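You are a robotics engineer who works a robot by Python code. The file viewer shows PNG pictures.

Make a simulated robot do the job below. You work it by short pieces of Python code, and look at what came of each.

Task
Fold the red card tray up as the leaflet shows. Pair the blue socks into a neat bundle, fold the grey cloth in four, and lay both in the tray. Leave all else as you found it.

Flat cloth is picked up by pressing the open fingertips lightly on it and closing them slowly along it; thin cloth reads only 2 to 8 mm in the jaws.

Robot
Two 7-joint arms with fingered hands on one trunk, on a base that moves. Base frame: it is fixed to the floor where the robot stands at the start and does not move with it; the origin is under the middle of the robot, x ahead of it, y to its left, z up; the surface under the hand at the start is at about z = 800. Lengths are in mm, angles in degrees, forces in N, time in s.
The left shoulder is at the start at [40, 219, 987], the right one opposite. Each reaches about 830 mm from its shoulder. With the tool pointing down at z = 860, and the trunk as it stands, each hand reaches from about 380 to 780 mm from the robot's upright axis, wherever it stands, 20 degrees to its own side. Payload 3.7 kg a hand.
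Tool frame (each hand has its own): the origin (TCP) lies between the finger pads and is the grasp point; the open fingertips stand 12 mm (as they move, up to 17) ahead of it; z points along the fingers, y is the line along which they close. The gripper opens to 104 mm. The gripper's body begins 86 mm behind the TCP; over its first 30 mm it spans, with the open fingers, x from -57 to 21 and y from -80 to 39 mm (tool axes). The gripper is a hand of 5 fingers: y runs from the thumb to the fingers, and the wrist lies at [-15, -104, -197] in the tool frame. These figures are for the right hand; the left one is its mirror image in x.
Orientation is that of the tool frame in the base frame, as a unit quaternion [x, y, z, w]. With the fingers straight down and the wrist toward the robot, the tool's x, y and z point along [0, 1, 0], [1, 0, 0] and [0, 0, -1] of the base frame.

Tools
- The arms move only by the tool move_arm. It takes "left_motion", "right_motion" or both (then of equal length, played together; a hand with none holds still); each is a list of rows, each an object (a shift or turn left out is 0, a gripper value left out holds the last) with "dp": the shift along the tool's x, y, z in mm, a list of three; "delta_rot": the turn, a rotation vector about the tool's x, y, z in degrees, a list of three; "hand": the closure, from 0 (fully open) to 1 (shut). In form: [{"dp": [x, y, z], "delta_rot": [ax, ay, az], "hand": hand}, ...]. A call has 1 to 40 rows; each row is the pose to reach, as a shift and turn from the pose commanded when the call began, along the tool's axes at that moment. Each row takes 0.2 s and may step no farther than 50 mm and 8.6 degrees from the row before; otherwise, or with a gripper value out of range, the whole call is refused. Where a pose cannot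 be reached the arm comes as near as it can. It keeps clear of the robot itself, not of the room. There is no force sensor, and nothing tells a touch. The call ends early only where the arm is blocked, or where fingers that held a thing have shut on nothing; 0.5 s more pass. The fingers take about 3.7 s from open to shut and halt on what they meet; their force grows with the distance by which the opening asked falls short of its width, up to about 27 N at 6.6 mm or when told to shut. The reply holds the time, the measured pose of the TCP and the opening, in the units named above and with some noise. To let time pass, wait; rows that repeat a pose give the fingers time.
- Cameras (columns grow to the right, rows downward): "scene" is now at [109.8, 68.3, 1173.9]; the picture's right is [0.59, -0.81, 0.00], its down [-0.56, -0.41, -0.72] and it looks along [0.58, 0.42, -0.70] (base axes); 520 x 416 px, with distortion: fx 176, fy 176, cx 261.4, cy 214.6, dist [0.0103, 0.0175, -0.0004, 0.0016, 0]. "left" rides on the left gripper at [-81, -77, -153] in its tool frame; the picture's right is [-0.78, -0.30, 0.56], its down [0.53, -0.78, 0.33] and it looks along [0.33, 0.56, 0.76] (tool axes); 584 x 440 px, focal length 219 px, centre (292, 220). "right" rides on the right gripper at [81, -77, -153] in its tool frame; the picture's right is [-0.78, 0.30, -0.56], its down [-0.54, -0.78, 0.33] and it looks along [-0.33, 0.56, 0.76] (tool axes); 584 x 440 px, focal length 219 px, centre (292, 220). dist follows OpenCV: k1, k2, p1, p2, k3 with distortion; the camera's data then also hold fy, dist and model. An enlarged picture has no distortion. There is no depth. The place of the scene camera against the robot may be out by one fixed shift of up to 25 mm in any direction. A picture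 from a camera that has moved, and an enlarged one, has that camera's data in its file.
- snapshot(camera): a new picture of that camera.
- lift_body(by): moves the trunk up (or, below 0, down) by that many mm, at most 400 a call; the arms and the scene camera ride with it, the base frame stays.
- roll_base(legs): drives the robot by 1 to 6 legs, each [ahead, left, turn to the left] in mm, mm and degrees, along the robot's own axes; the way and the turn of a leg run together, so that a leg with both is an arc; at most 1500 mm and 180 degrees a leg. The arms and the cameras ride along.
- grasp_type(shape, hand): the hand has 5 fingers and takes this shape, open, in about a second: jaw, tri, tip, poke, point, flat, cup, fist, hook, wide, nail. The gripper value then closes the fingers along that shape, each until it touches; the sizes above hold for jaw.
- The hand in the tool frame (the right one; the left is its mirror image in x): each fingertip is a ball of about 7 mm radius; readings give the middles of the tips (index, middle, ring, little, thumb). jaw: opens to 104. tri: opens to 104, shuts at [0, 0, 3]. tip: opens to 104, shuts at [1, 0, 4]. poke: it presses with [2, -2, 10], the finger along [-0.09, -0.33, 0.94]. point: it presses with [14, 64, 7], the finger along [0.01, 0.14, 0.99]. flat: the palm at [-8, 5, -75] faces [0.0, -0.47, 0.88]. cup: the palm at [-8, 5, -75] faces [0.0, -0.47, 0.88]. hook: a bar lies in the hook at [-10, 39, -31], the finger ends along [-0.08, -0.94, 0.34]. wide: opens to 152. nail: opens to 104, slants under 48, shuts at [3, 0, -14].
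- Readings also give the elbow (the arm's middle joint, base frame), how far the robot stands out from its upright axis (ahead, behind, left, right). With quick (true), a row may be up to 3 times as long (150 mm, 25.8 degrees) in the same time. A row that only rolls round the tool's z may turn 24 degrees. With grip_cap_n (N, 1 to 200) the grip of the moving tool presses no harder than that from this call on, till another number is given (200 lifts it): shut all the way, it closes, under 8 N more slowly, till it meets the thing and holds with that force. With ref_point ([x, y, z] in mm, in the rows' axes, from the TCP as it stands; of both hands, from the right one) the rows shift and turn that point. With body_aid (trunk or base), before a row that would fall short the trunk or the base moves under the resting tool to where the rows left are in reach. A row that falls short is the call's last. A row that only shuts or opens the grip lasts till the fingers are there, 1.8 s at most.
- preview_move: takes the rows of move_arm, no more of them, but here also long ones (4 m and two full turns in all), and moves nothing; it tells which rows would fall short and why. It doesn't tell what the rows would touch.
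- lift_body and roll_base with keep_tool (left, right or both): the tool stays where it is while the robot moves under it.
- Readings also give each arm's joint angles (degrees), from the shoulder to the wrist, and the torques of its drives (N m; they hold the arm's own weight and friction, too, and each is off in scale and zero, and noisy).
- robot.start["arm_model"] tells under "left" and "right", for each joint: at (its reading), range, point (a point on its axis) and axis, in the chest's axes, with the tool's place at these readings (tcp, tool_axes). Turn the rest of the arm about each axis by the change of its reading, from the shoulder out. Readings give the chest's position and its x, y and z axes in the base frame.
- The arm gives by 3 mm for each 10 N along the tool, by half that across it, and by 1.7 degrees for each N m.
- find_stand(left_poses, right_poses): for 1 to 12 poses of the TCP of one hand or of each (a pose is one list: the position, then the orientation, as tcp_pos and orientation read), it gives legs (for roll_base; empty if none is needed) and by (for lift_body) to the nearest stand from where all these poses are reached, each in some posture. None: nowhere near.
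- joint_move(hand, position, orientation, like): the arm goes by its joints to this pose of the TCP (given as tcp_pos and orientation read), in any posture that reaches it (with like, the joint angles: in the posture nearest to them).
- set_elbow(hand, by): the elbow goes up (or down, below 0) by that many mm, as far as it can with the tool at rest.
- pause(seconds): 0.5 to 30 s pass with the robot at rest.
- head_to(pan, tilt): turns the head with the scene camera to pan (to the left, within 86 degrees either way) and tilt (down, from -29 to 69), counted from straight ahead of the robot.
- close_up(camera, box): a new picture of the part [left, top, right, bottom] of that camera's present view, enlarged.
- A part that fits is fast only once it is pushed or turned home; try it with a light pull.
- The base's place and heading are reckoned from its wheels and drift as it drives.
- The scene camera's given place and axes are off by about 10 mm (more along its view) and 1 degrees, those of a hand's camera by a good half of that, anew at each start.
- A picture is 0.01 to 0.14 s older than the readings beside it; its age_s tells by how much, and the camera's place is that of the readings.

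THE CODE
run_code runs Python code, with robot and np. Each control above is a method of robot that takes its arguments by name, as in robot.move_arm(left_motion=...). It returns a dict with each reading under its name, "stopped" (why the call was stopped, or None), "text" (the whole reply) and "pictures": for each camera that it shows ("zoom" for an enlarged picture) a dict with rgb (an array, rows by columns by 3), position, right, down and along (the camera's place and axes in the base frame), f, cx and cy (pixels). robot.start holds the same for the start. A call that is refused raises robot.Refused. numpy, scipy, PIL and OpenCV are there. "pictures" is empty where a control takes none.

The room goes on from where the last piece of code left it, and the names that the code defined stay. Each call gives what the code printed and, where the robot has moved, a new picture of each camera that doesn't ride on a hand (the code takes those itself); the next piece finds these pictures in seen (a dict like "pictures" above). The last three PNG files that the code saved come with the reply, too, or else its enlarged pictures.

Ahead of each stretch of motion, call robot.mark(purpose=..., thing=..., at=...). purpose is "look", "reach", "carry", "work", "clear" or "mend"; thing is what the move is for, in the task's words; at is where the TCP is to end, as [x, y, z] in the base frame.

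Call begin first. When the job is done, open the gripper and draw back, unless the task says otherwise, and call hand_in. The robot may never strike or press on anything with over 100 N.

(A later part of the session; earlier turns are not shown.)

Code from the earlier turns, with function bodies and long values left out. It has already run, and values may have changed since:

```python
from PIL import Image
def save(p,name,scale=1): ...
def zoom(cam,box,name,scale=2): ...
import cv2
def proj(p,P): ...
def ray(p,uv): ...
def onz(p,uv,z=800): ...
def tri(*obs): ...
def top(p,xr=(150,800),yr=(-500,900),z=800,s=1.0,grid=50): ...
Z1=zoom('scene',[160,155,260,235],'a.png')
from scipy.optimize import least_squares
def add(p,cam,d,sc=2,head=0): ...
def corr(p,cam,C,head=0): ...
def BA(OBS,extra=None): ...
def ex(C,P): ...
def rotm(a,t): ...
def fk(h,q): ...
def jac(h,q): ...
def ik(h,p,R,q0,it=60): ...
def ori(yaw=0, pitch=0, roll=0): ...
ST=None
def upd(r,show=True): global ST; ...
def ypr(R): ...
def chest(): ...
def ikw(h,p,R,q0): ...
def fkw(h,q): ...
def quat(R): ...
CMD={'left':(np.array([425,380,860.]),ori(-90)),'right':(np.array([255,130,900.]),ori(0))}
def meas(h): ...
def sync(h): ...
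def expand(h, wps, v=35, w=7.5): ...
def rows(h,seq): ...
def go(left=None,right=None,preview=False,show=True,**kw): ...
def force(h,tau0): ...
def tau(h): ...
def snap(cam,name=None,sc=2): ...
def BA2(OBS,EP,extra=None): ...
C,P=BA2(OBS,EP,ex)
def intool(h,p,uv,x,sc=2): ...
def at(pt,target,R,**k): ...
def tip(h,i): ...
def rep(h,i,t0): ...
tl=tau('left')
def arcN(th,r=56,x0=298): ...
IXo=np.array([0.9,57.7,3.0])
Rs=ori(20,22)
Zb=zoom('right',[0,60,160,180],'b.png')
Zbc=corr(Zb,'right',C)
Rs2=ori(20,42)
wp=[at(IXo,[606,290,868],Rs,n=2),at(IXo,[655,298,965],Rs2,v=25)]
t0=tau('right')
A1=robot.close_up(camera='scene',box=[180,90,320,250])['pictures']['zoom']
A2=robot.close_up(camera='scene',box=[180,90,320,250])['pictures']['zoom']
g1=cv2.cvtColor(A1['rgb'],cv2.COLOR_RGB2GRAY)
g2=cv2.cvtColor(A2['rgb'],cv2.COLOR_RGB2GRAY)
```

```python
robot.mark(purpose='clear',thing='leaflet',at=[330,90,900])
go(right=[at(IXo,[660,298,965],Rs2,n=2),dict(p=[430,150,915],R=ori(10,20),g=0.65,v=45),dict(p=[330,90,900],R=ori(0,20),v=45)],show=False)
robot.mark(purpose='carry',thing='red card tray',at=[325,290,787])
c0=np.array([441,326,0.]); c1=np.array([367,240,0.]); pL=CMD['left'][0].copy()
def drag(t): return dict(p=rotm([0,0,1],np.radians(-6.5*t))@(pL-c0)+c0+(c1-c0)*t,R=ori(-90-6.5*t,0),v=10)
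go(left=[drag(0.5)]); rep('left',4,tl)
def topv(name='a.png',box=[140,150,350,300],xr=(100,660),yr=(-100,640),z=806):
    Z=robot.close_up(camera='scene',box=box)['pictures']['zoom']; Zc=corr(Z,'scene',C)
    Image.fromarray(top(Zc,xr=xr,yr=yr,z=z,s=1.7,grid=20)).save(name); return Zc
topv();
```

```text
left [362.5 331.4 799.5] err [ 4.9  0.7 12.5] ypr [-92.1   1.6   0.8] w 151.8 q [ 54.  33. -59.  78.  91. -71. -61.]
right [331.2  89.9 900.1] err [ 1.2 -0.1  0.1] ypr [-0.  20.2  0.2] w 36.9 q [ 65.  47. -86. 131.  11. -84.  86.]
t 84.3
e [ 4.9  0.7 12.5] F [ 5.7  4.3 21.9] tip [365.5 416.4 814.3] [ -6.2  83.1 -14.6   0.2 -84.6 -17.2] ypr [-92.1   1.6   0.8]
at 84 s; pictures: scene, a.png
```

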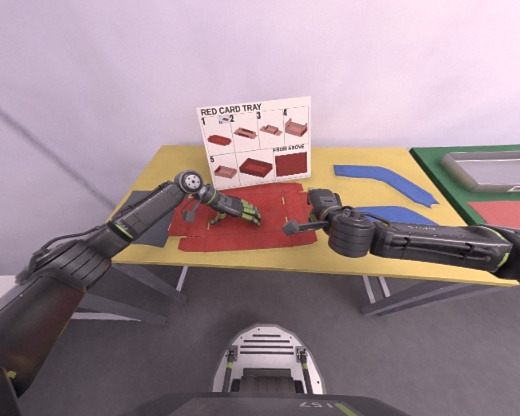

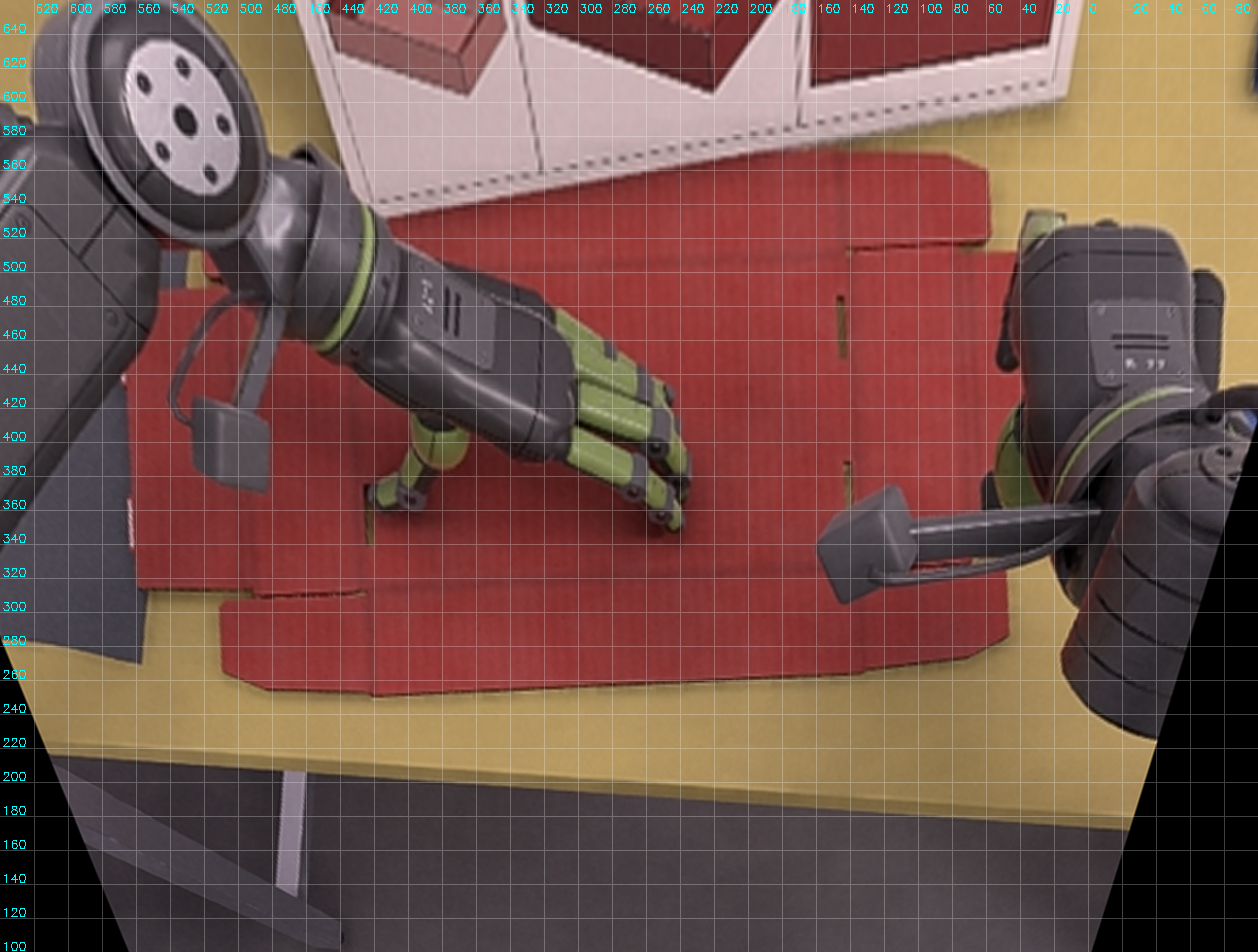

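```python
robot.mark(purpose='carry',thing='red card tray',at=[250,290,787])
pL=CMD['left'][0].copy()
go(left=[dict(p=pL+[-12,-40,0],R=ori(-95,-0.5),v=10)],show=False)
def roll(legs,**k):
    b0=np.array(ST['robot x, y, heading']); r=upd(robot.roll_base(legs=legs,**k),False); b1=np.array(r['robot x, y, heading'])
    Rz=rotm([0,0,1],np.radians(b1[2]-b0[2]))
    for h in CMD:
        if k.get('keep_tool') in (h,'both'): continue
        p,R=CMD[h]; CMD[h]=(Rz@(p-[b0[0],b0[1],0])+[b1[0],b1[1],0],Rz@R)
    print(b1,r['stopped'])
    for h in CMD: print(h,meas(h)[0],meas(h)[0]-CMD[h][0])
    return r
roll([[-100,0,0]])
Zc=topv(xr=(60,620),yr=(-120,620));
```

```text
[-240.1  223.4   -0. ] None
left [244.7 287.  798.5] [ 0.2 -3.2 11.5]
right [228.7  89.9 900.3] [-1.2  0.4  0.3]
at 88 s; pictures: scene, a.png
```

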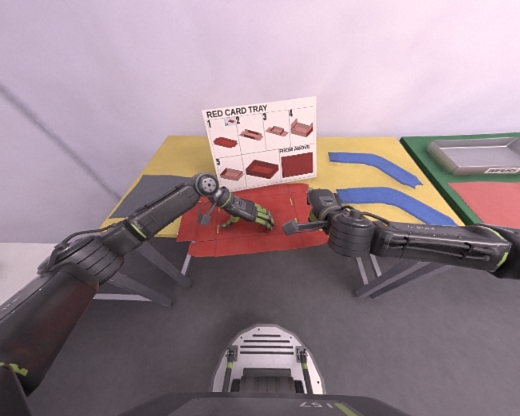

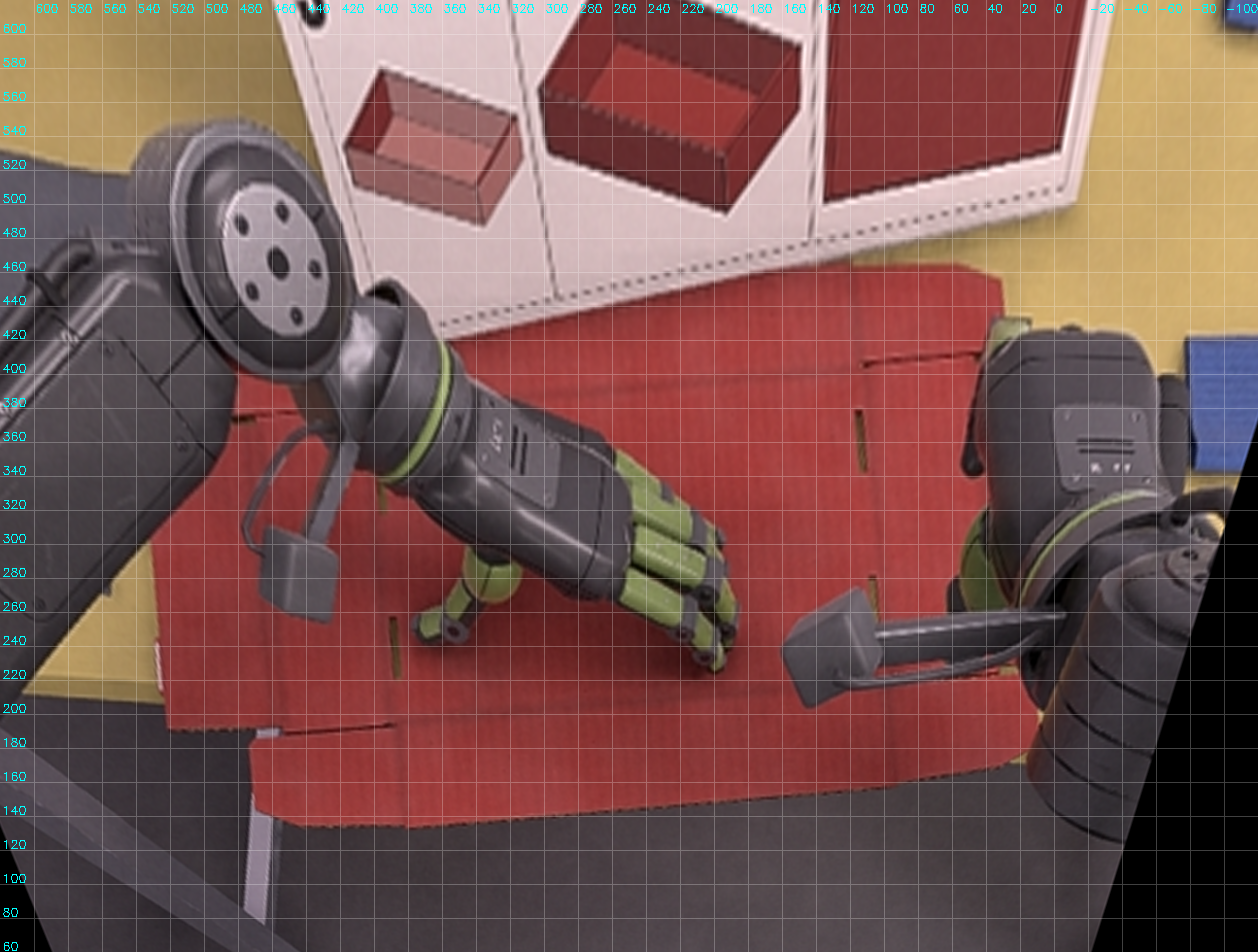

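```python
BOX=dict(c=np.array([299,252.]),yaw=4.8,z=806.)
def B(u,v,z): return np.r_[BOX['c']+rotm([0,0,1],np.radians(BOX['yaw']))[:2,:2]@[u,v],z]
def Bo(yaw,pitch=0,roll=0): return ori(BOX['yaw']+yaw,pitch,roll)
def model(a):
    # a: N,F long walls; eNL,eNR,eFL,eFR ears; L,R end walls; sL,sR strips; iL,iR inner walls (degrees). box coords (u,v,h)
    g=lambda k:np.radians(a.get(k,0)); polys={}
    polys['floor']=np.array([[-92,-148.5,0],[92,-148.5,0],[92,148.5,0],[-92,148.5,0.]])
    for nm,su in(('N',-1),('F',1)):
        t=g(nm); er=np.array([su*np.cos(t),0,np.sin(t)]); n=np.array([-su*np.sin(t),0,np.cos(t)]); o=np.array([su*92,0,0.]); ev=np.array([0,1.,0])
        polys[nm]=np.array([o-146*ev,o+146*ev,o+146*ev+63*er,o-146*ev+63*er])
        for sn,sv in(('L',1),('R',-1)):
            e=g('e'+nm+sn); d=sv*ev*np.cos(e)+n*np.sin(e); oo=o+sv*146*ev
            polys['e'+nm+sn]=np.array([oo+x*d+y*er for x,y in[(0,2.5),(83,2.5),(87,6),(87,44.5),(62,56.5),(0,61)]])
    for sn,sv in(('L',1),('R',-1)):
        o=np.array([0,sv*148.5,0.]); t=0; eu=np.array([1.,0,0])
        for nm,l,w0,w1 in((sn,63.5,93.5,93.5),('s'+sn,7,89.5,89),('i'+sn,61,89,85.8)):
            t+=g(nm); d=np.array([0,sv*np.cos(t),np.sin(t)]); polys[nm]=np.array([o-w0*eu,o+w0*eu,o+l*d+w1*eu,o+l*d-w1*eu]); o=o+l*d
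        for k,su in(('n',-1),('f',1)): polys['slot'+sn+k]=np.array([[su*30.5,sv*139.3,0],[su*67,sv*139.3,0],[su*67,sv*143.7,0],[su*30.5,sv*143.7,0]])
    return polys
def toW(Q,box=None):
    box=box or BOX; return np.asarray(Q,float)@rotm([0,0,1],np.radians(box['yaw'])).T+np.r_[box['c'],box['z']]
ANG={}
def overlay(pc,name,a=None,sc=2.5):
    im=cv2.resize(pc['rgb'],None,fx=sc,fy=sc,interpolation=cv2.INTER_CUBIC)
    for k,Q in model(ANG if a is None else a).items():
        uv=(proj(pc,toW(Q))+0.5)*sc-0.5
        if np.isfinite(uv).all(): cv2.polylines(im,[np.round(uv*8).astype(np.int32)],True,(0,255,255),1,cv2.LINE_AA,3)
    Image.fromarray(im).save(name)
def sz(box,name=None,sc=2.5):
    Z=robot.close_up(camera='scene',box=box)['pictures']['zoom']
    if name: save(Z,name,sc)
    return corr(Z,'scene',C)
robot.mark(purpose='reach',thing='near long wall of the red card tray',at=B(-130,-85,795).tolist())
TH=np.array([1.0,-26,-15.2]); R35=Bo(0,35)
def arcN(th,r=51,v=-85,zh=800):
    t=np.radians(th); return B(-92-r*np.cos(t)-8*np.sin(t),v,zh+r*np.sin(t)-8*np.cos(t))
pL=CMD['left'][0]
wl=[dict(p=[pL[0],pL[1],812],n=3),dict(p=B(8,52,812),R=Bo(-90,0),n=4),dict(p=B(8,52,790),v=7)]
wr=[at(TH,B(-172,-85,835),R35,g=0.6,v=30),at(TH,B(-170,-85,787),R35,v=16),at(TH,B(-143,-85,787),R35,v=9)]
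go(left=wl,right=wr,preview=True)
Zc=sz([165,160,345,275]); overlay(Zc,'a.png')
```

```text
every row is in reach
left fingertips at the last pose, as now bent (base frame): [[305.0, 219.0, 818.0], [318.0, 216.0, 818.0], [339.0, 221.0, 820.0], [355.0, 229.0, 840.0], [294.0, 386.0, 815.0]]
right fingertips at the last pose, as now bent (base frame): [[205.0, 161.0, 816.0], [163.0, 146.0, 826.0], [157.0, 130.0, 831.0], [154.0, 119.0, 835.0], [163.0, 156.0, 787.0]]
at 88 s; pictures: scene, a.png
```

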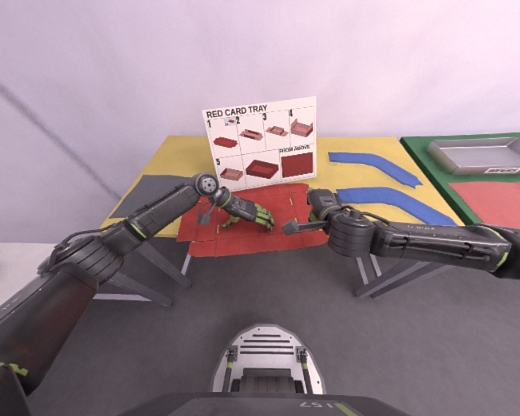

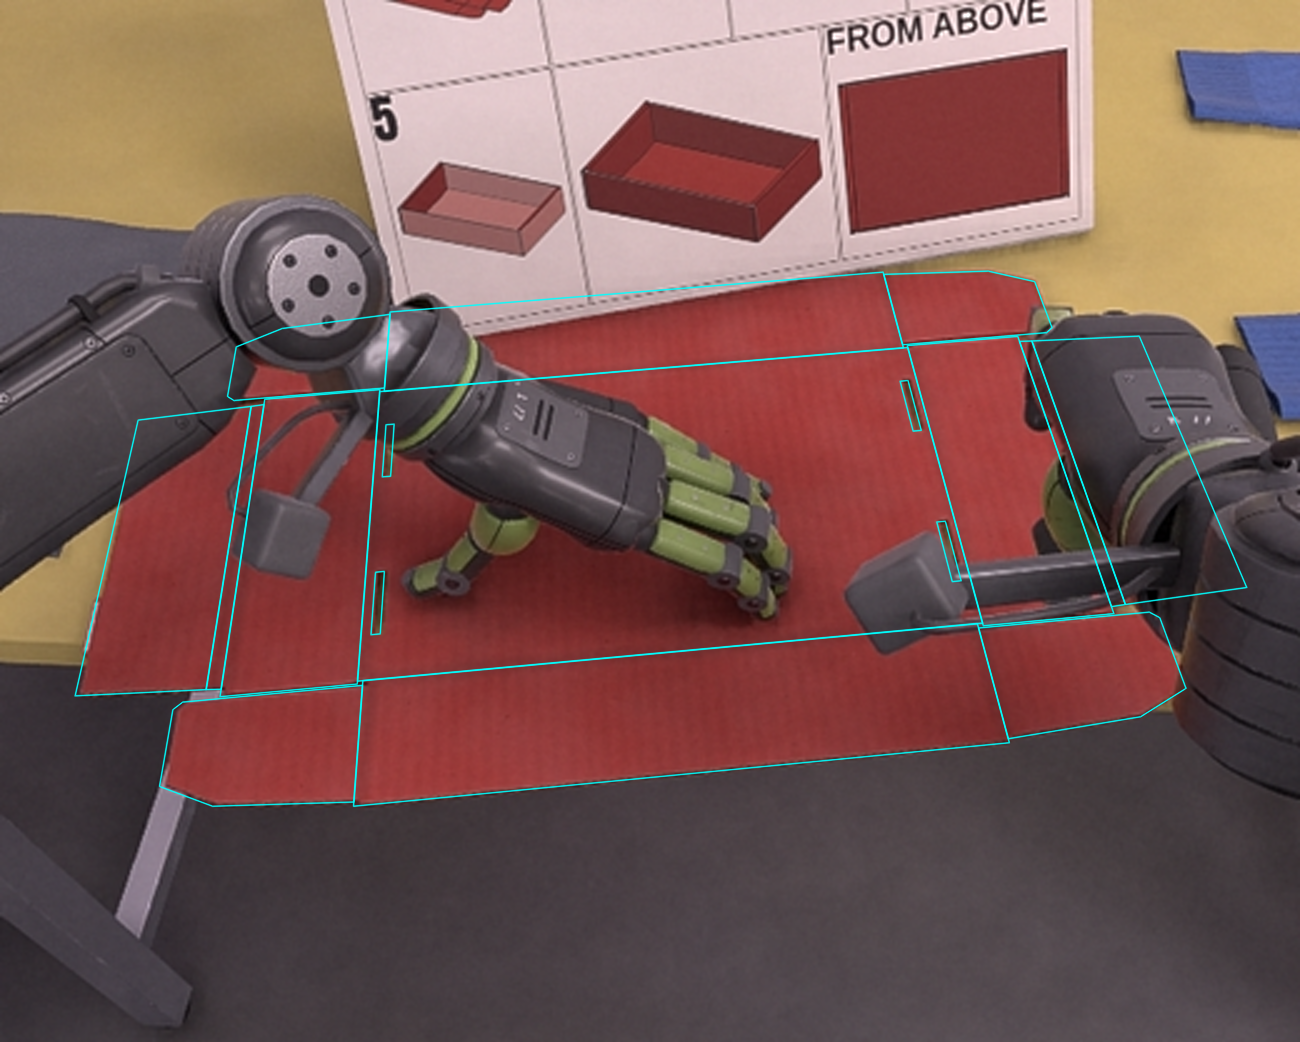

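```python
go(left=wl,right=wr); t0=tau('right'); print(ST['right_fingertips'])
Zq2=zoom('right',[150,150,420,400],'c.png'); Lp=snap('left','l.png')
```

```text
left [304.4 301.1 801.8] err [ 1.8 -3.4 11.8] ypr [-85.5   1.3   0.3] w 152.1 q [ 57.  25. -59.  67.  88. -68. -57.]
right [192.4 158.3 789.6] err [-1.2  1.5  0.1] ypr [ 4.6 35.1 -0.1] w 43.2 q [  48.   34. -102.  119.  -32.  -86.  100.]
t 90.9
[[2.3, 27.8, -13.9], [-9.2, -3.6, -47.3], [-24.5, -6.9, -55.3], [-36.0, -7.5, -61.3], [1.5, -29.0, -14.4]]
at 91 s; pictures: scene, c.png, l.png
```

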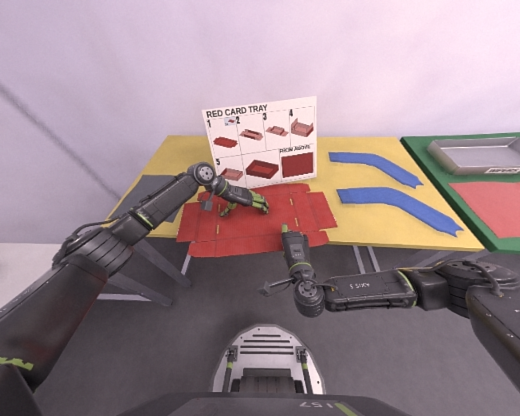

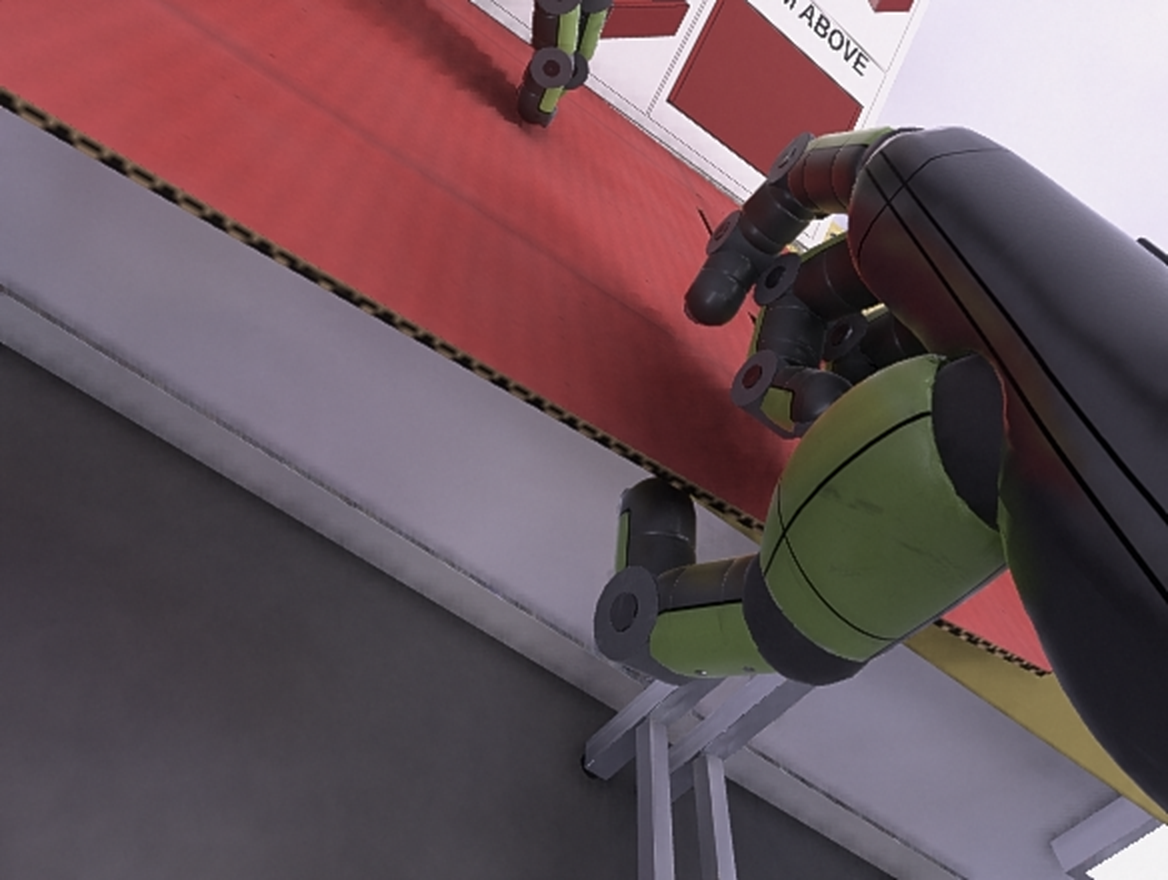

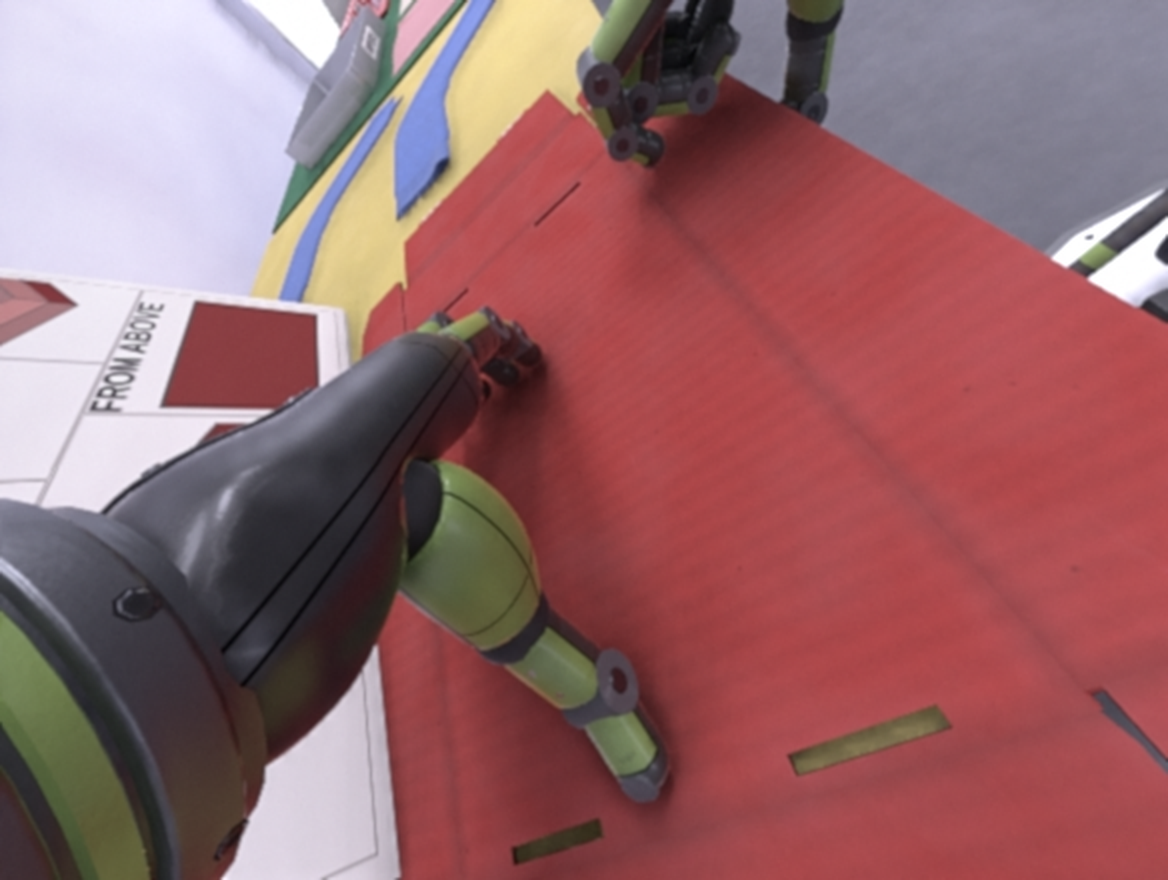

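```python
print(CMD['right'][0], meas('right')[0])
TH=np.array([1.5,-29,-14.4])
robot.mark(purpose='work',thing='near long wall of the red card tray',at=B(-50,-85,850).tolist())
go(right=[at(TH,arcN(th),R35) for th in (0,8,17,26,35,45)],show=False); rep('right',4,t0)
Zc=sz([165,160,345,275]); overlay(Zc,'a.png',dict(N=45)); Lp=snap('left','l.png')
```

```text
[193.6 156.8 789.5] [192.4 158.3 789.6]
e [-2.8 -0.3 -1.8] F [-7.6 -4.5 -3.8] tip [169.7 153.6 827.1] [  2.3  27.8 -13.9  -0.8 -30.3 -13.6] ypr [ 4.8 35.1 -0.3]
at 93 s; pictures: scene, a.png, l.png
```

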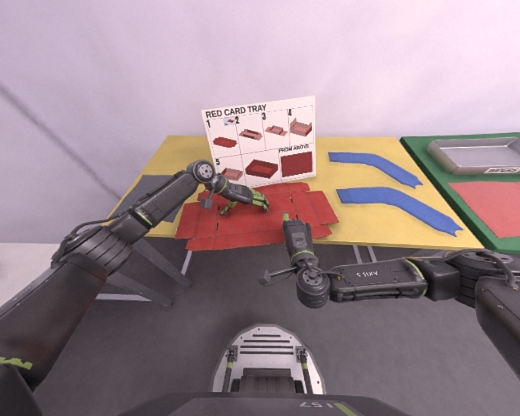

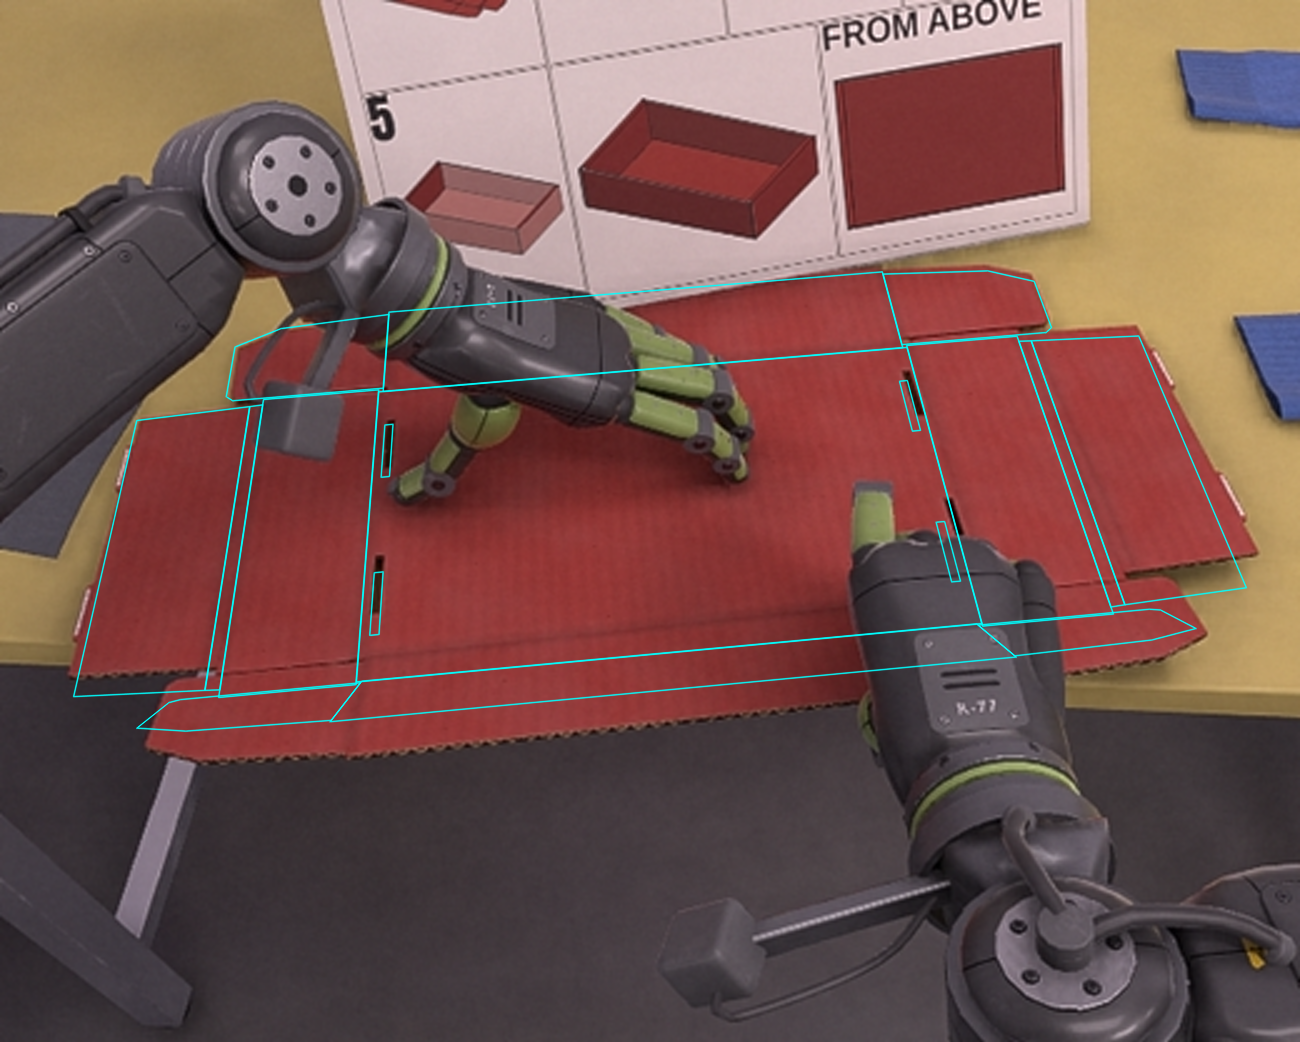

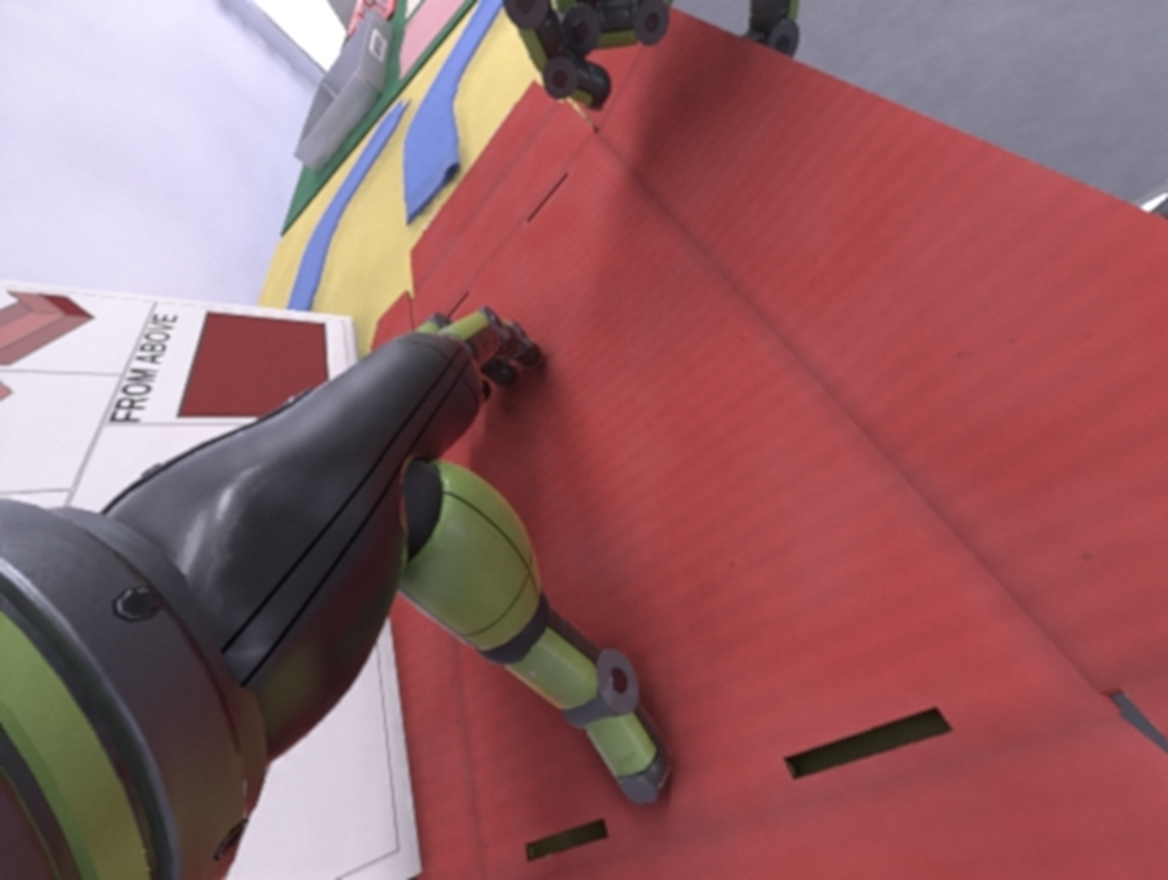

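```python
rep('left',4,tl); print(ST['left_fingertips'])
ZA=sz([165,160,345,275],'a.png'); ZB=corr(zoom('right',[0,0,400,330],'b.png'),'right',C); ZC=sz([290,185,345,255],'c.png',2)
```

```text
e [ 3.6 -5.  19.3] F [ 0.2  2.6 15. ] tip [299.3 384.  823.3] [ -6.1  82.2 -15.1   0.2 -84.4 -16.1] ypr [-85.3   1.4   0.7]
[[-6.1, 82.2, -15.1], [11.6, 84.6, -13.8], [27.7, 82.9, -16.7], [45.0, 76.9, -37.0], [0.2, -84.4, -16.1]]
at 93 s; pictures: a.png, b.png, c.png
```

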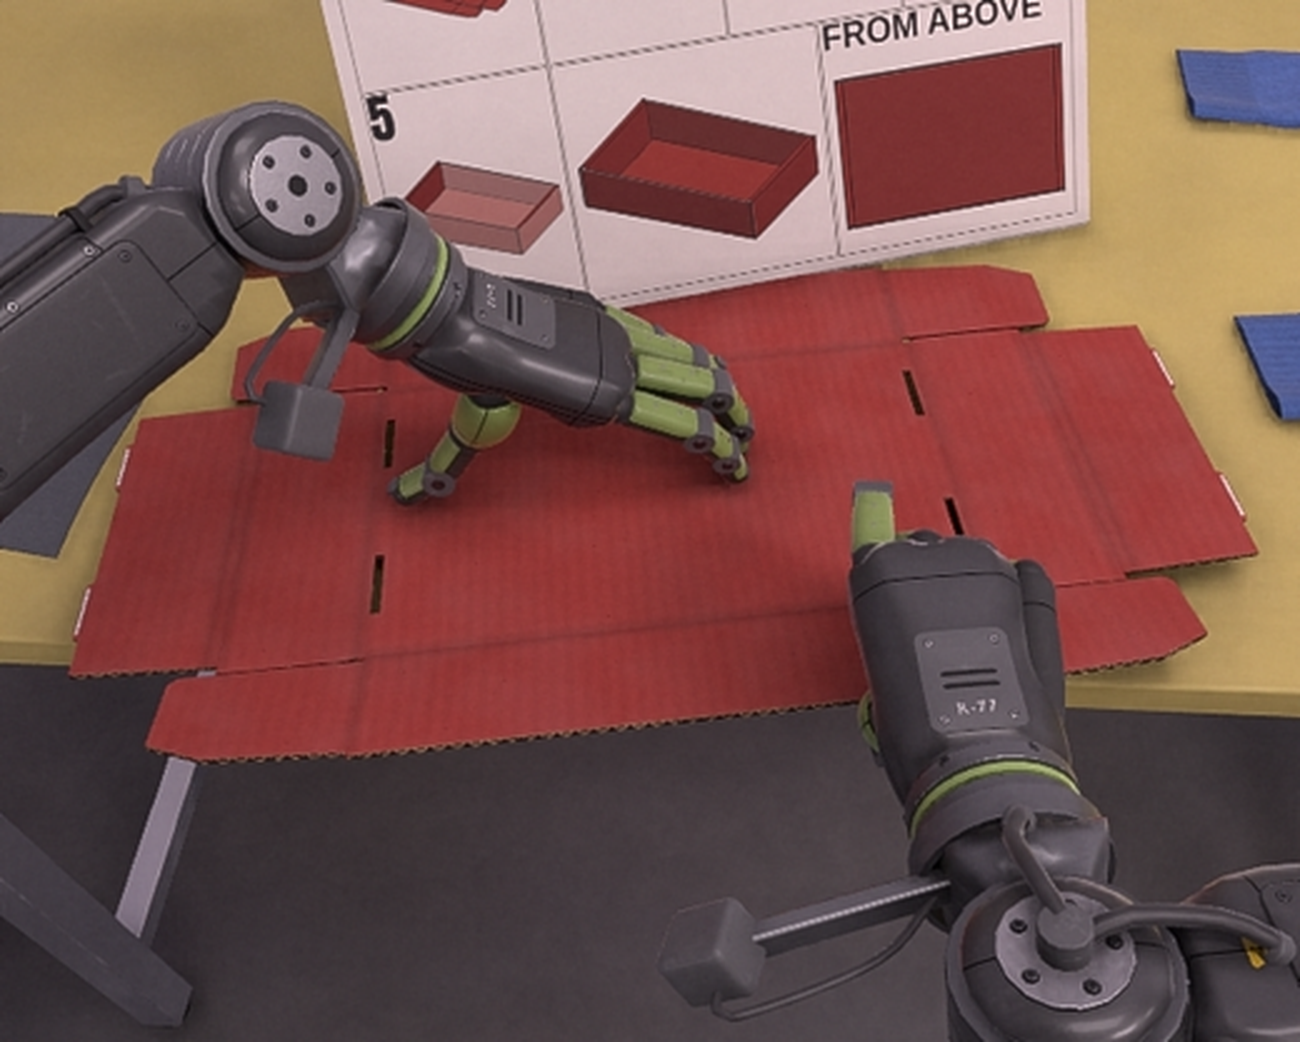

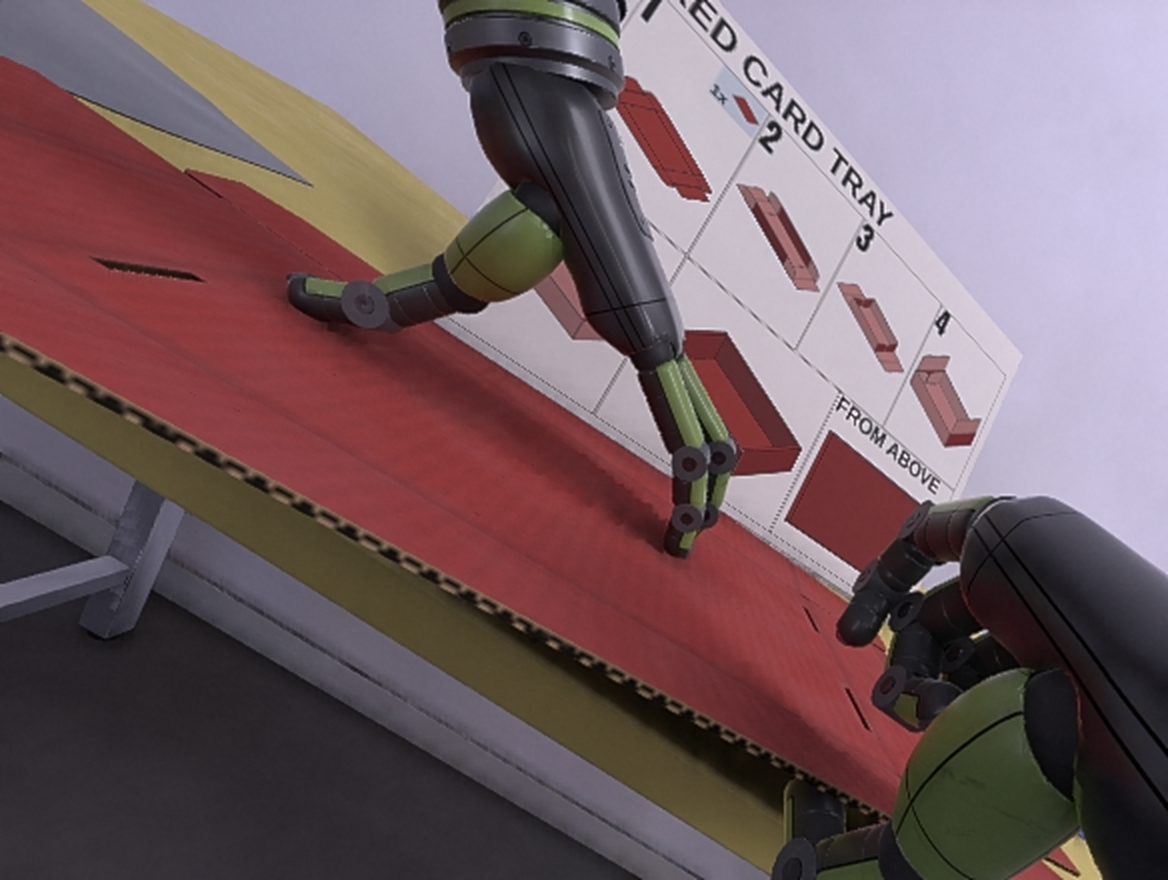

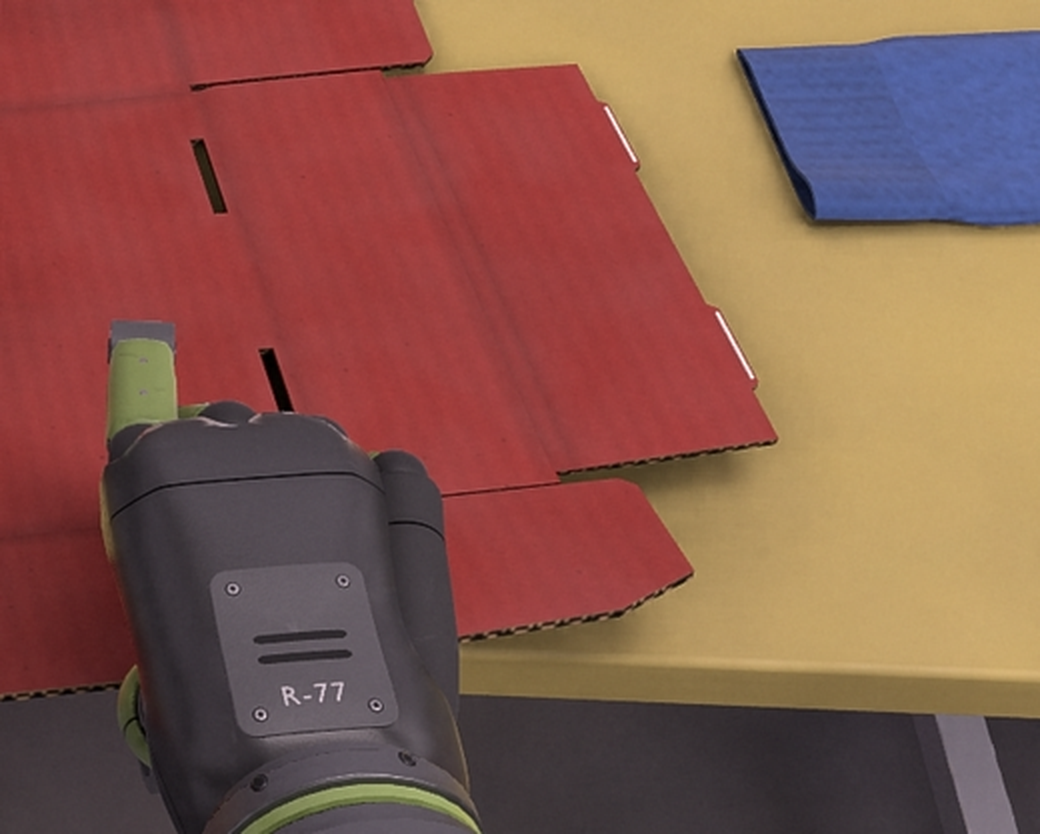

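```python
def toW(Q,box=None):
    box=box or BOX
    R=rotm([0,0,1],np.radians(box['yaw']))@rotm([0,1,0],np.radians(box.get('tilt',0)))@rotm([1,0,0],np.radians(box.get('roll',0)))
    return np.asarray(Q,float)@R.T+np.r_[box['c'],box['z']]
def fit(obs,free,a0=None,box0=None,pose=('x','y','yaw')):
    # obs: list of (cam, scale, {(poly,idx):(u,v)})
    a0=dict(ANG if a0 is None else a0); b0=dict(box0 or BOX)
    def un(v):
        b=dict(b0); b['c']=np.array(b0['c'],float); a=dict(a0)
        for k,x in zip(pose,v):
            if k=='x': b['c'][0]+=x
            elif k=='y': b['c'][1]+=x
            else: b[k]=b0.get(k,0)+x
        for k,x in zip(free,v[len(pose):]): a[k]=a0.get(k,0)+x
        return b,a
    def f(v):
        b,a=un(v); M=model(a); r=[]
        for pc,sc,d in obs:
            for (k,i),uv in d.items(): r+=list((proj(pc,toW(M[k][i],b))+0.5)*sc-0.5-np.array(uv))
        return np.r_[r,v*0.01]
    s=least_squares(f,np.zeros(len(pose)+len(free)),loss='soft_l1',f_scale=3); b,a=un(s.x)
    print('rms px',np.sqrt(np.mean(s.fun[:-len(s.x)]**2)).round(2),{k:np.round(v,1).tolist() for k,v in b.items()},{k:round(float(v),1) for k,v in a.items()}); return b,a
d={('slotLn',0):(385,555),('slotLn',1):(379,612),('slotLf',1):(395,420),('slotLf',0):(392,467),('slotRf',1):(903,370),('slotRf',0):(916,415),
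('iL',2):(141,419),('iL',3):(70,676),('iR',2):(1136,325),('iR',3):(1257,553),('eNL',3):(147,746),('eNL',4):(200,762),('eNL',2):(166,686),('eNR',3):(1207,633),('eNR',4):(1164,657),('eFL',3):(238,346),('eFR',3):(1032,273),('eFR',4):(985,265)}
b,a=fit([(ZA,2.5,d)],['N','F'],pose=('x','y','yaw','z','tilt','roll'))
M=model(a)
for k in('floor','N','F'): print(k,toW(M[k],b))
```

```text
rms px 0.94 {'c': [304.1, 249.4], 'yaw': 5.6, 'z': 813.5, 'tilt': 5.4, 'roll': 0.0} {'N': 12.6, 'F': 4.8}
floor [[227.4  92.6 822.1]
 [409.7 110.5 804.9]
 [380.7 406.1 804.9]
 [198.4 388.2 822.1]]
N [[227.2  95.1 822.1]
 [198.6 385.7 822.1]
 [139.  379.8 841.5]
 [167.5  89.2 841.5]]
F [[409.5 113.  804.9]
 [380.9 403.6 804.9]
 [443.6 409.8 804.3]
 [472.2 119.2 804.3]]
at 93 s; pictures: none, as the robot has not moved
```

```python
LOG=[]
_upd=upd
def upd(r,show=True):
    LOG.append({k:v for k,v in r.items() if k not in('pictures','text')}); return _upd(r,show)
tl=tau('left'); t1=tau('right'); print(tl,t1,t0)
pL=CMD['left'][0].copy()
for dz in (6,12):
    go(left=[dict(p=pL+[0,0,-dz],v=3)],show=False); print('L',end=' ');rep('left',4,tl); print('R',end=' ');rep('right',4,t1); print(ST['chest position'])
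ZA=sz([165,160,345,275],'a.png')
```

```text
[ 9.9  1.4  1.8 -0.4 -0.2 -0.3 -0.2] [13.6 -0.1  7.6  4.5 -2.5  0.3  0.3] [ 9.1  1.9  4.1  4.4 -1.1 -0.2  0.1]
L e [ 3.6 -4.5 21.9] F [-0.3  1.4  3.9] tip [298.9 384.4 820.3] [ -6.1  82.2 -15.1   0.2 -84.4 -16.1] ypr [-85.1   1.2   0.8]
R e [-2.3 -0.7 -2.3] F [ 3.1  0.7 -2.1] tip [171.4 155.6 828.6] [  2.3  27.8 -13.9   1.5 -27.9 -14.5] ypr [ 4.8 35.2 -0.3]
[-238.7, 224.0, 1150.6]
L e [ 4.4 -4.7 23.8] F [-1.4  3.1  7.5] tip [298.3 384.2 814.9] [ -6.1  82.2 -15.1  -1.4 -84.4 -15.5] ypr [-85.2   1.6   0.8]
R e [-1.5 -0.4 -2.5] F [ 5.   1.  -3.3] tip [172.6 157.5 828.6] [  2.3  27.8 -13.9   3.1 -27.4 -14.4] ypr [ 4.8 35.3 -0.4]
[-238.8, 224.6, 1150.6]
at 94 s; pictures: scene, a.png
```

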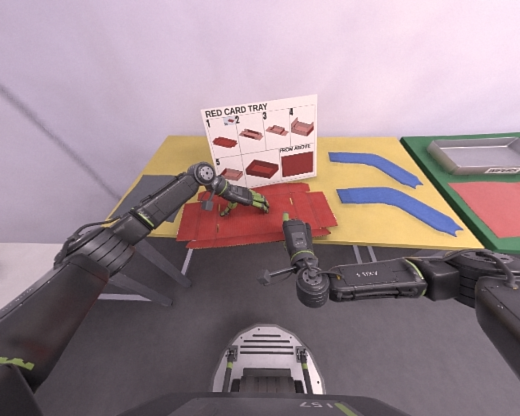

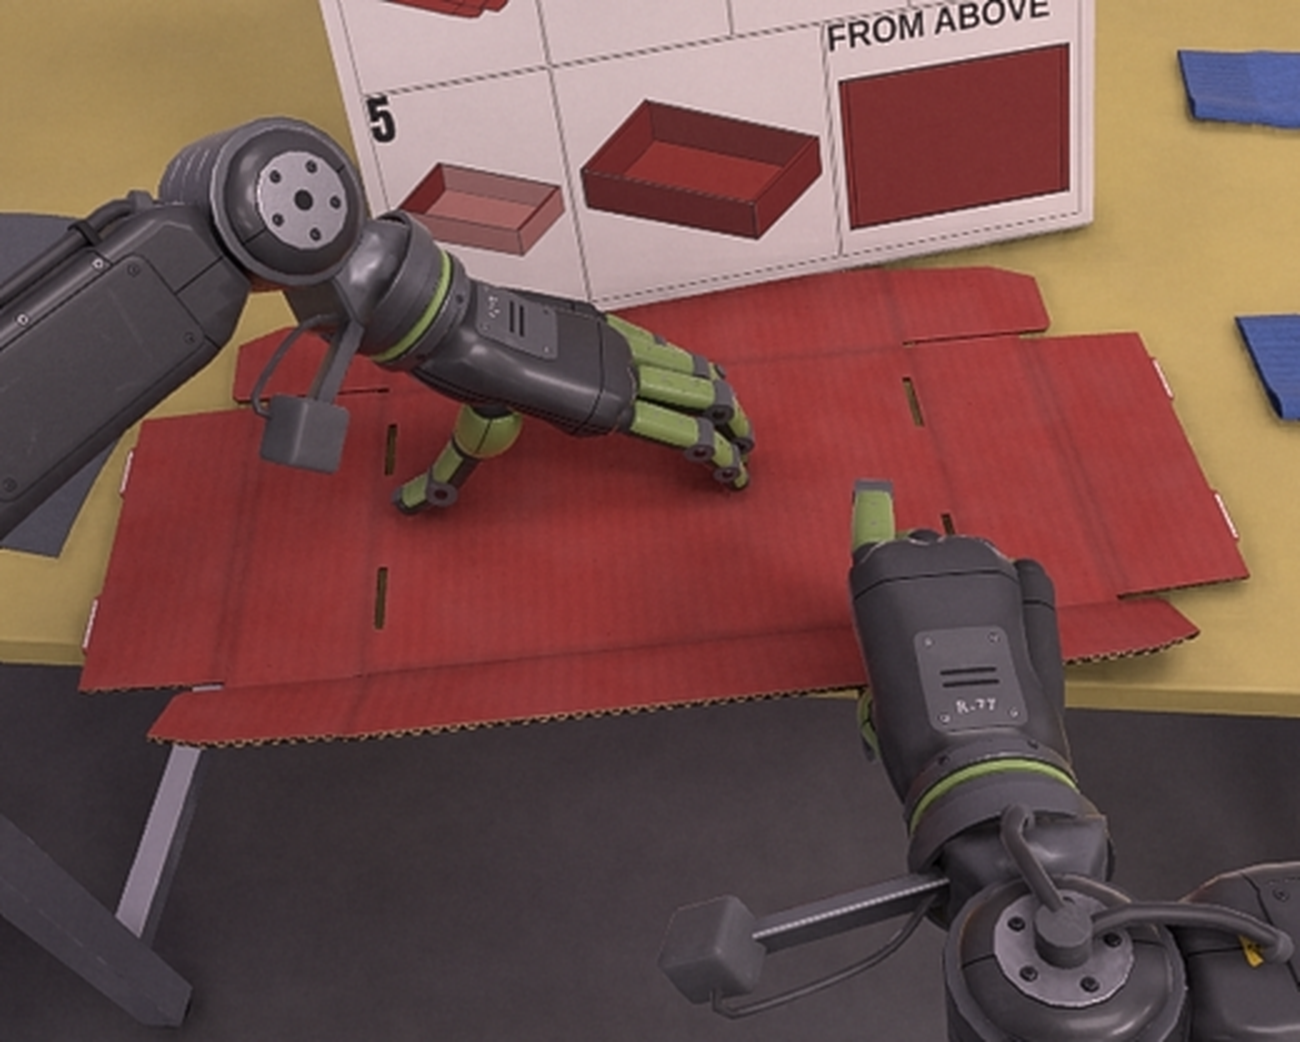

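```python
BOX.update(c=np.array([301.5,249.5]),yaw=5.6)
go(right=[at(TH,arcN(th,r=52),Bo(0,35-(th-45)*0.2)) for th in (54,63,72,81,90,100,110)],show=False); rep('right',4,t0); rep('left',4,tl)
ZA=sz([165,160,345,275]); overlay(ZA,'a.png',dict(N=105)); Lp=snap('left','l.png')
```

```text
e [-3.1  0.6  1.9] F [-9.8 -3.2 -0.4] tip [224.7 159.4 854.5] [  2.3  27.8 -13.9   3.4 -28.9 -15.7] ypr [ 5.6 22.5  0.1]
e [ 3.7 -6.7 21.8] F [ 1.  -1.8  2.7] tip [299.9 382.4 813. ] [ -6.1  82.2 -15.1   1.2 -84.4 -15.6] ypr [-85.    1.6   0.7]
at 97 s; pictures: scene, a.png, l.png
```

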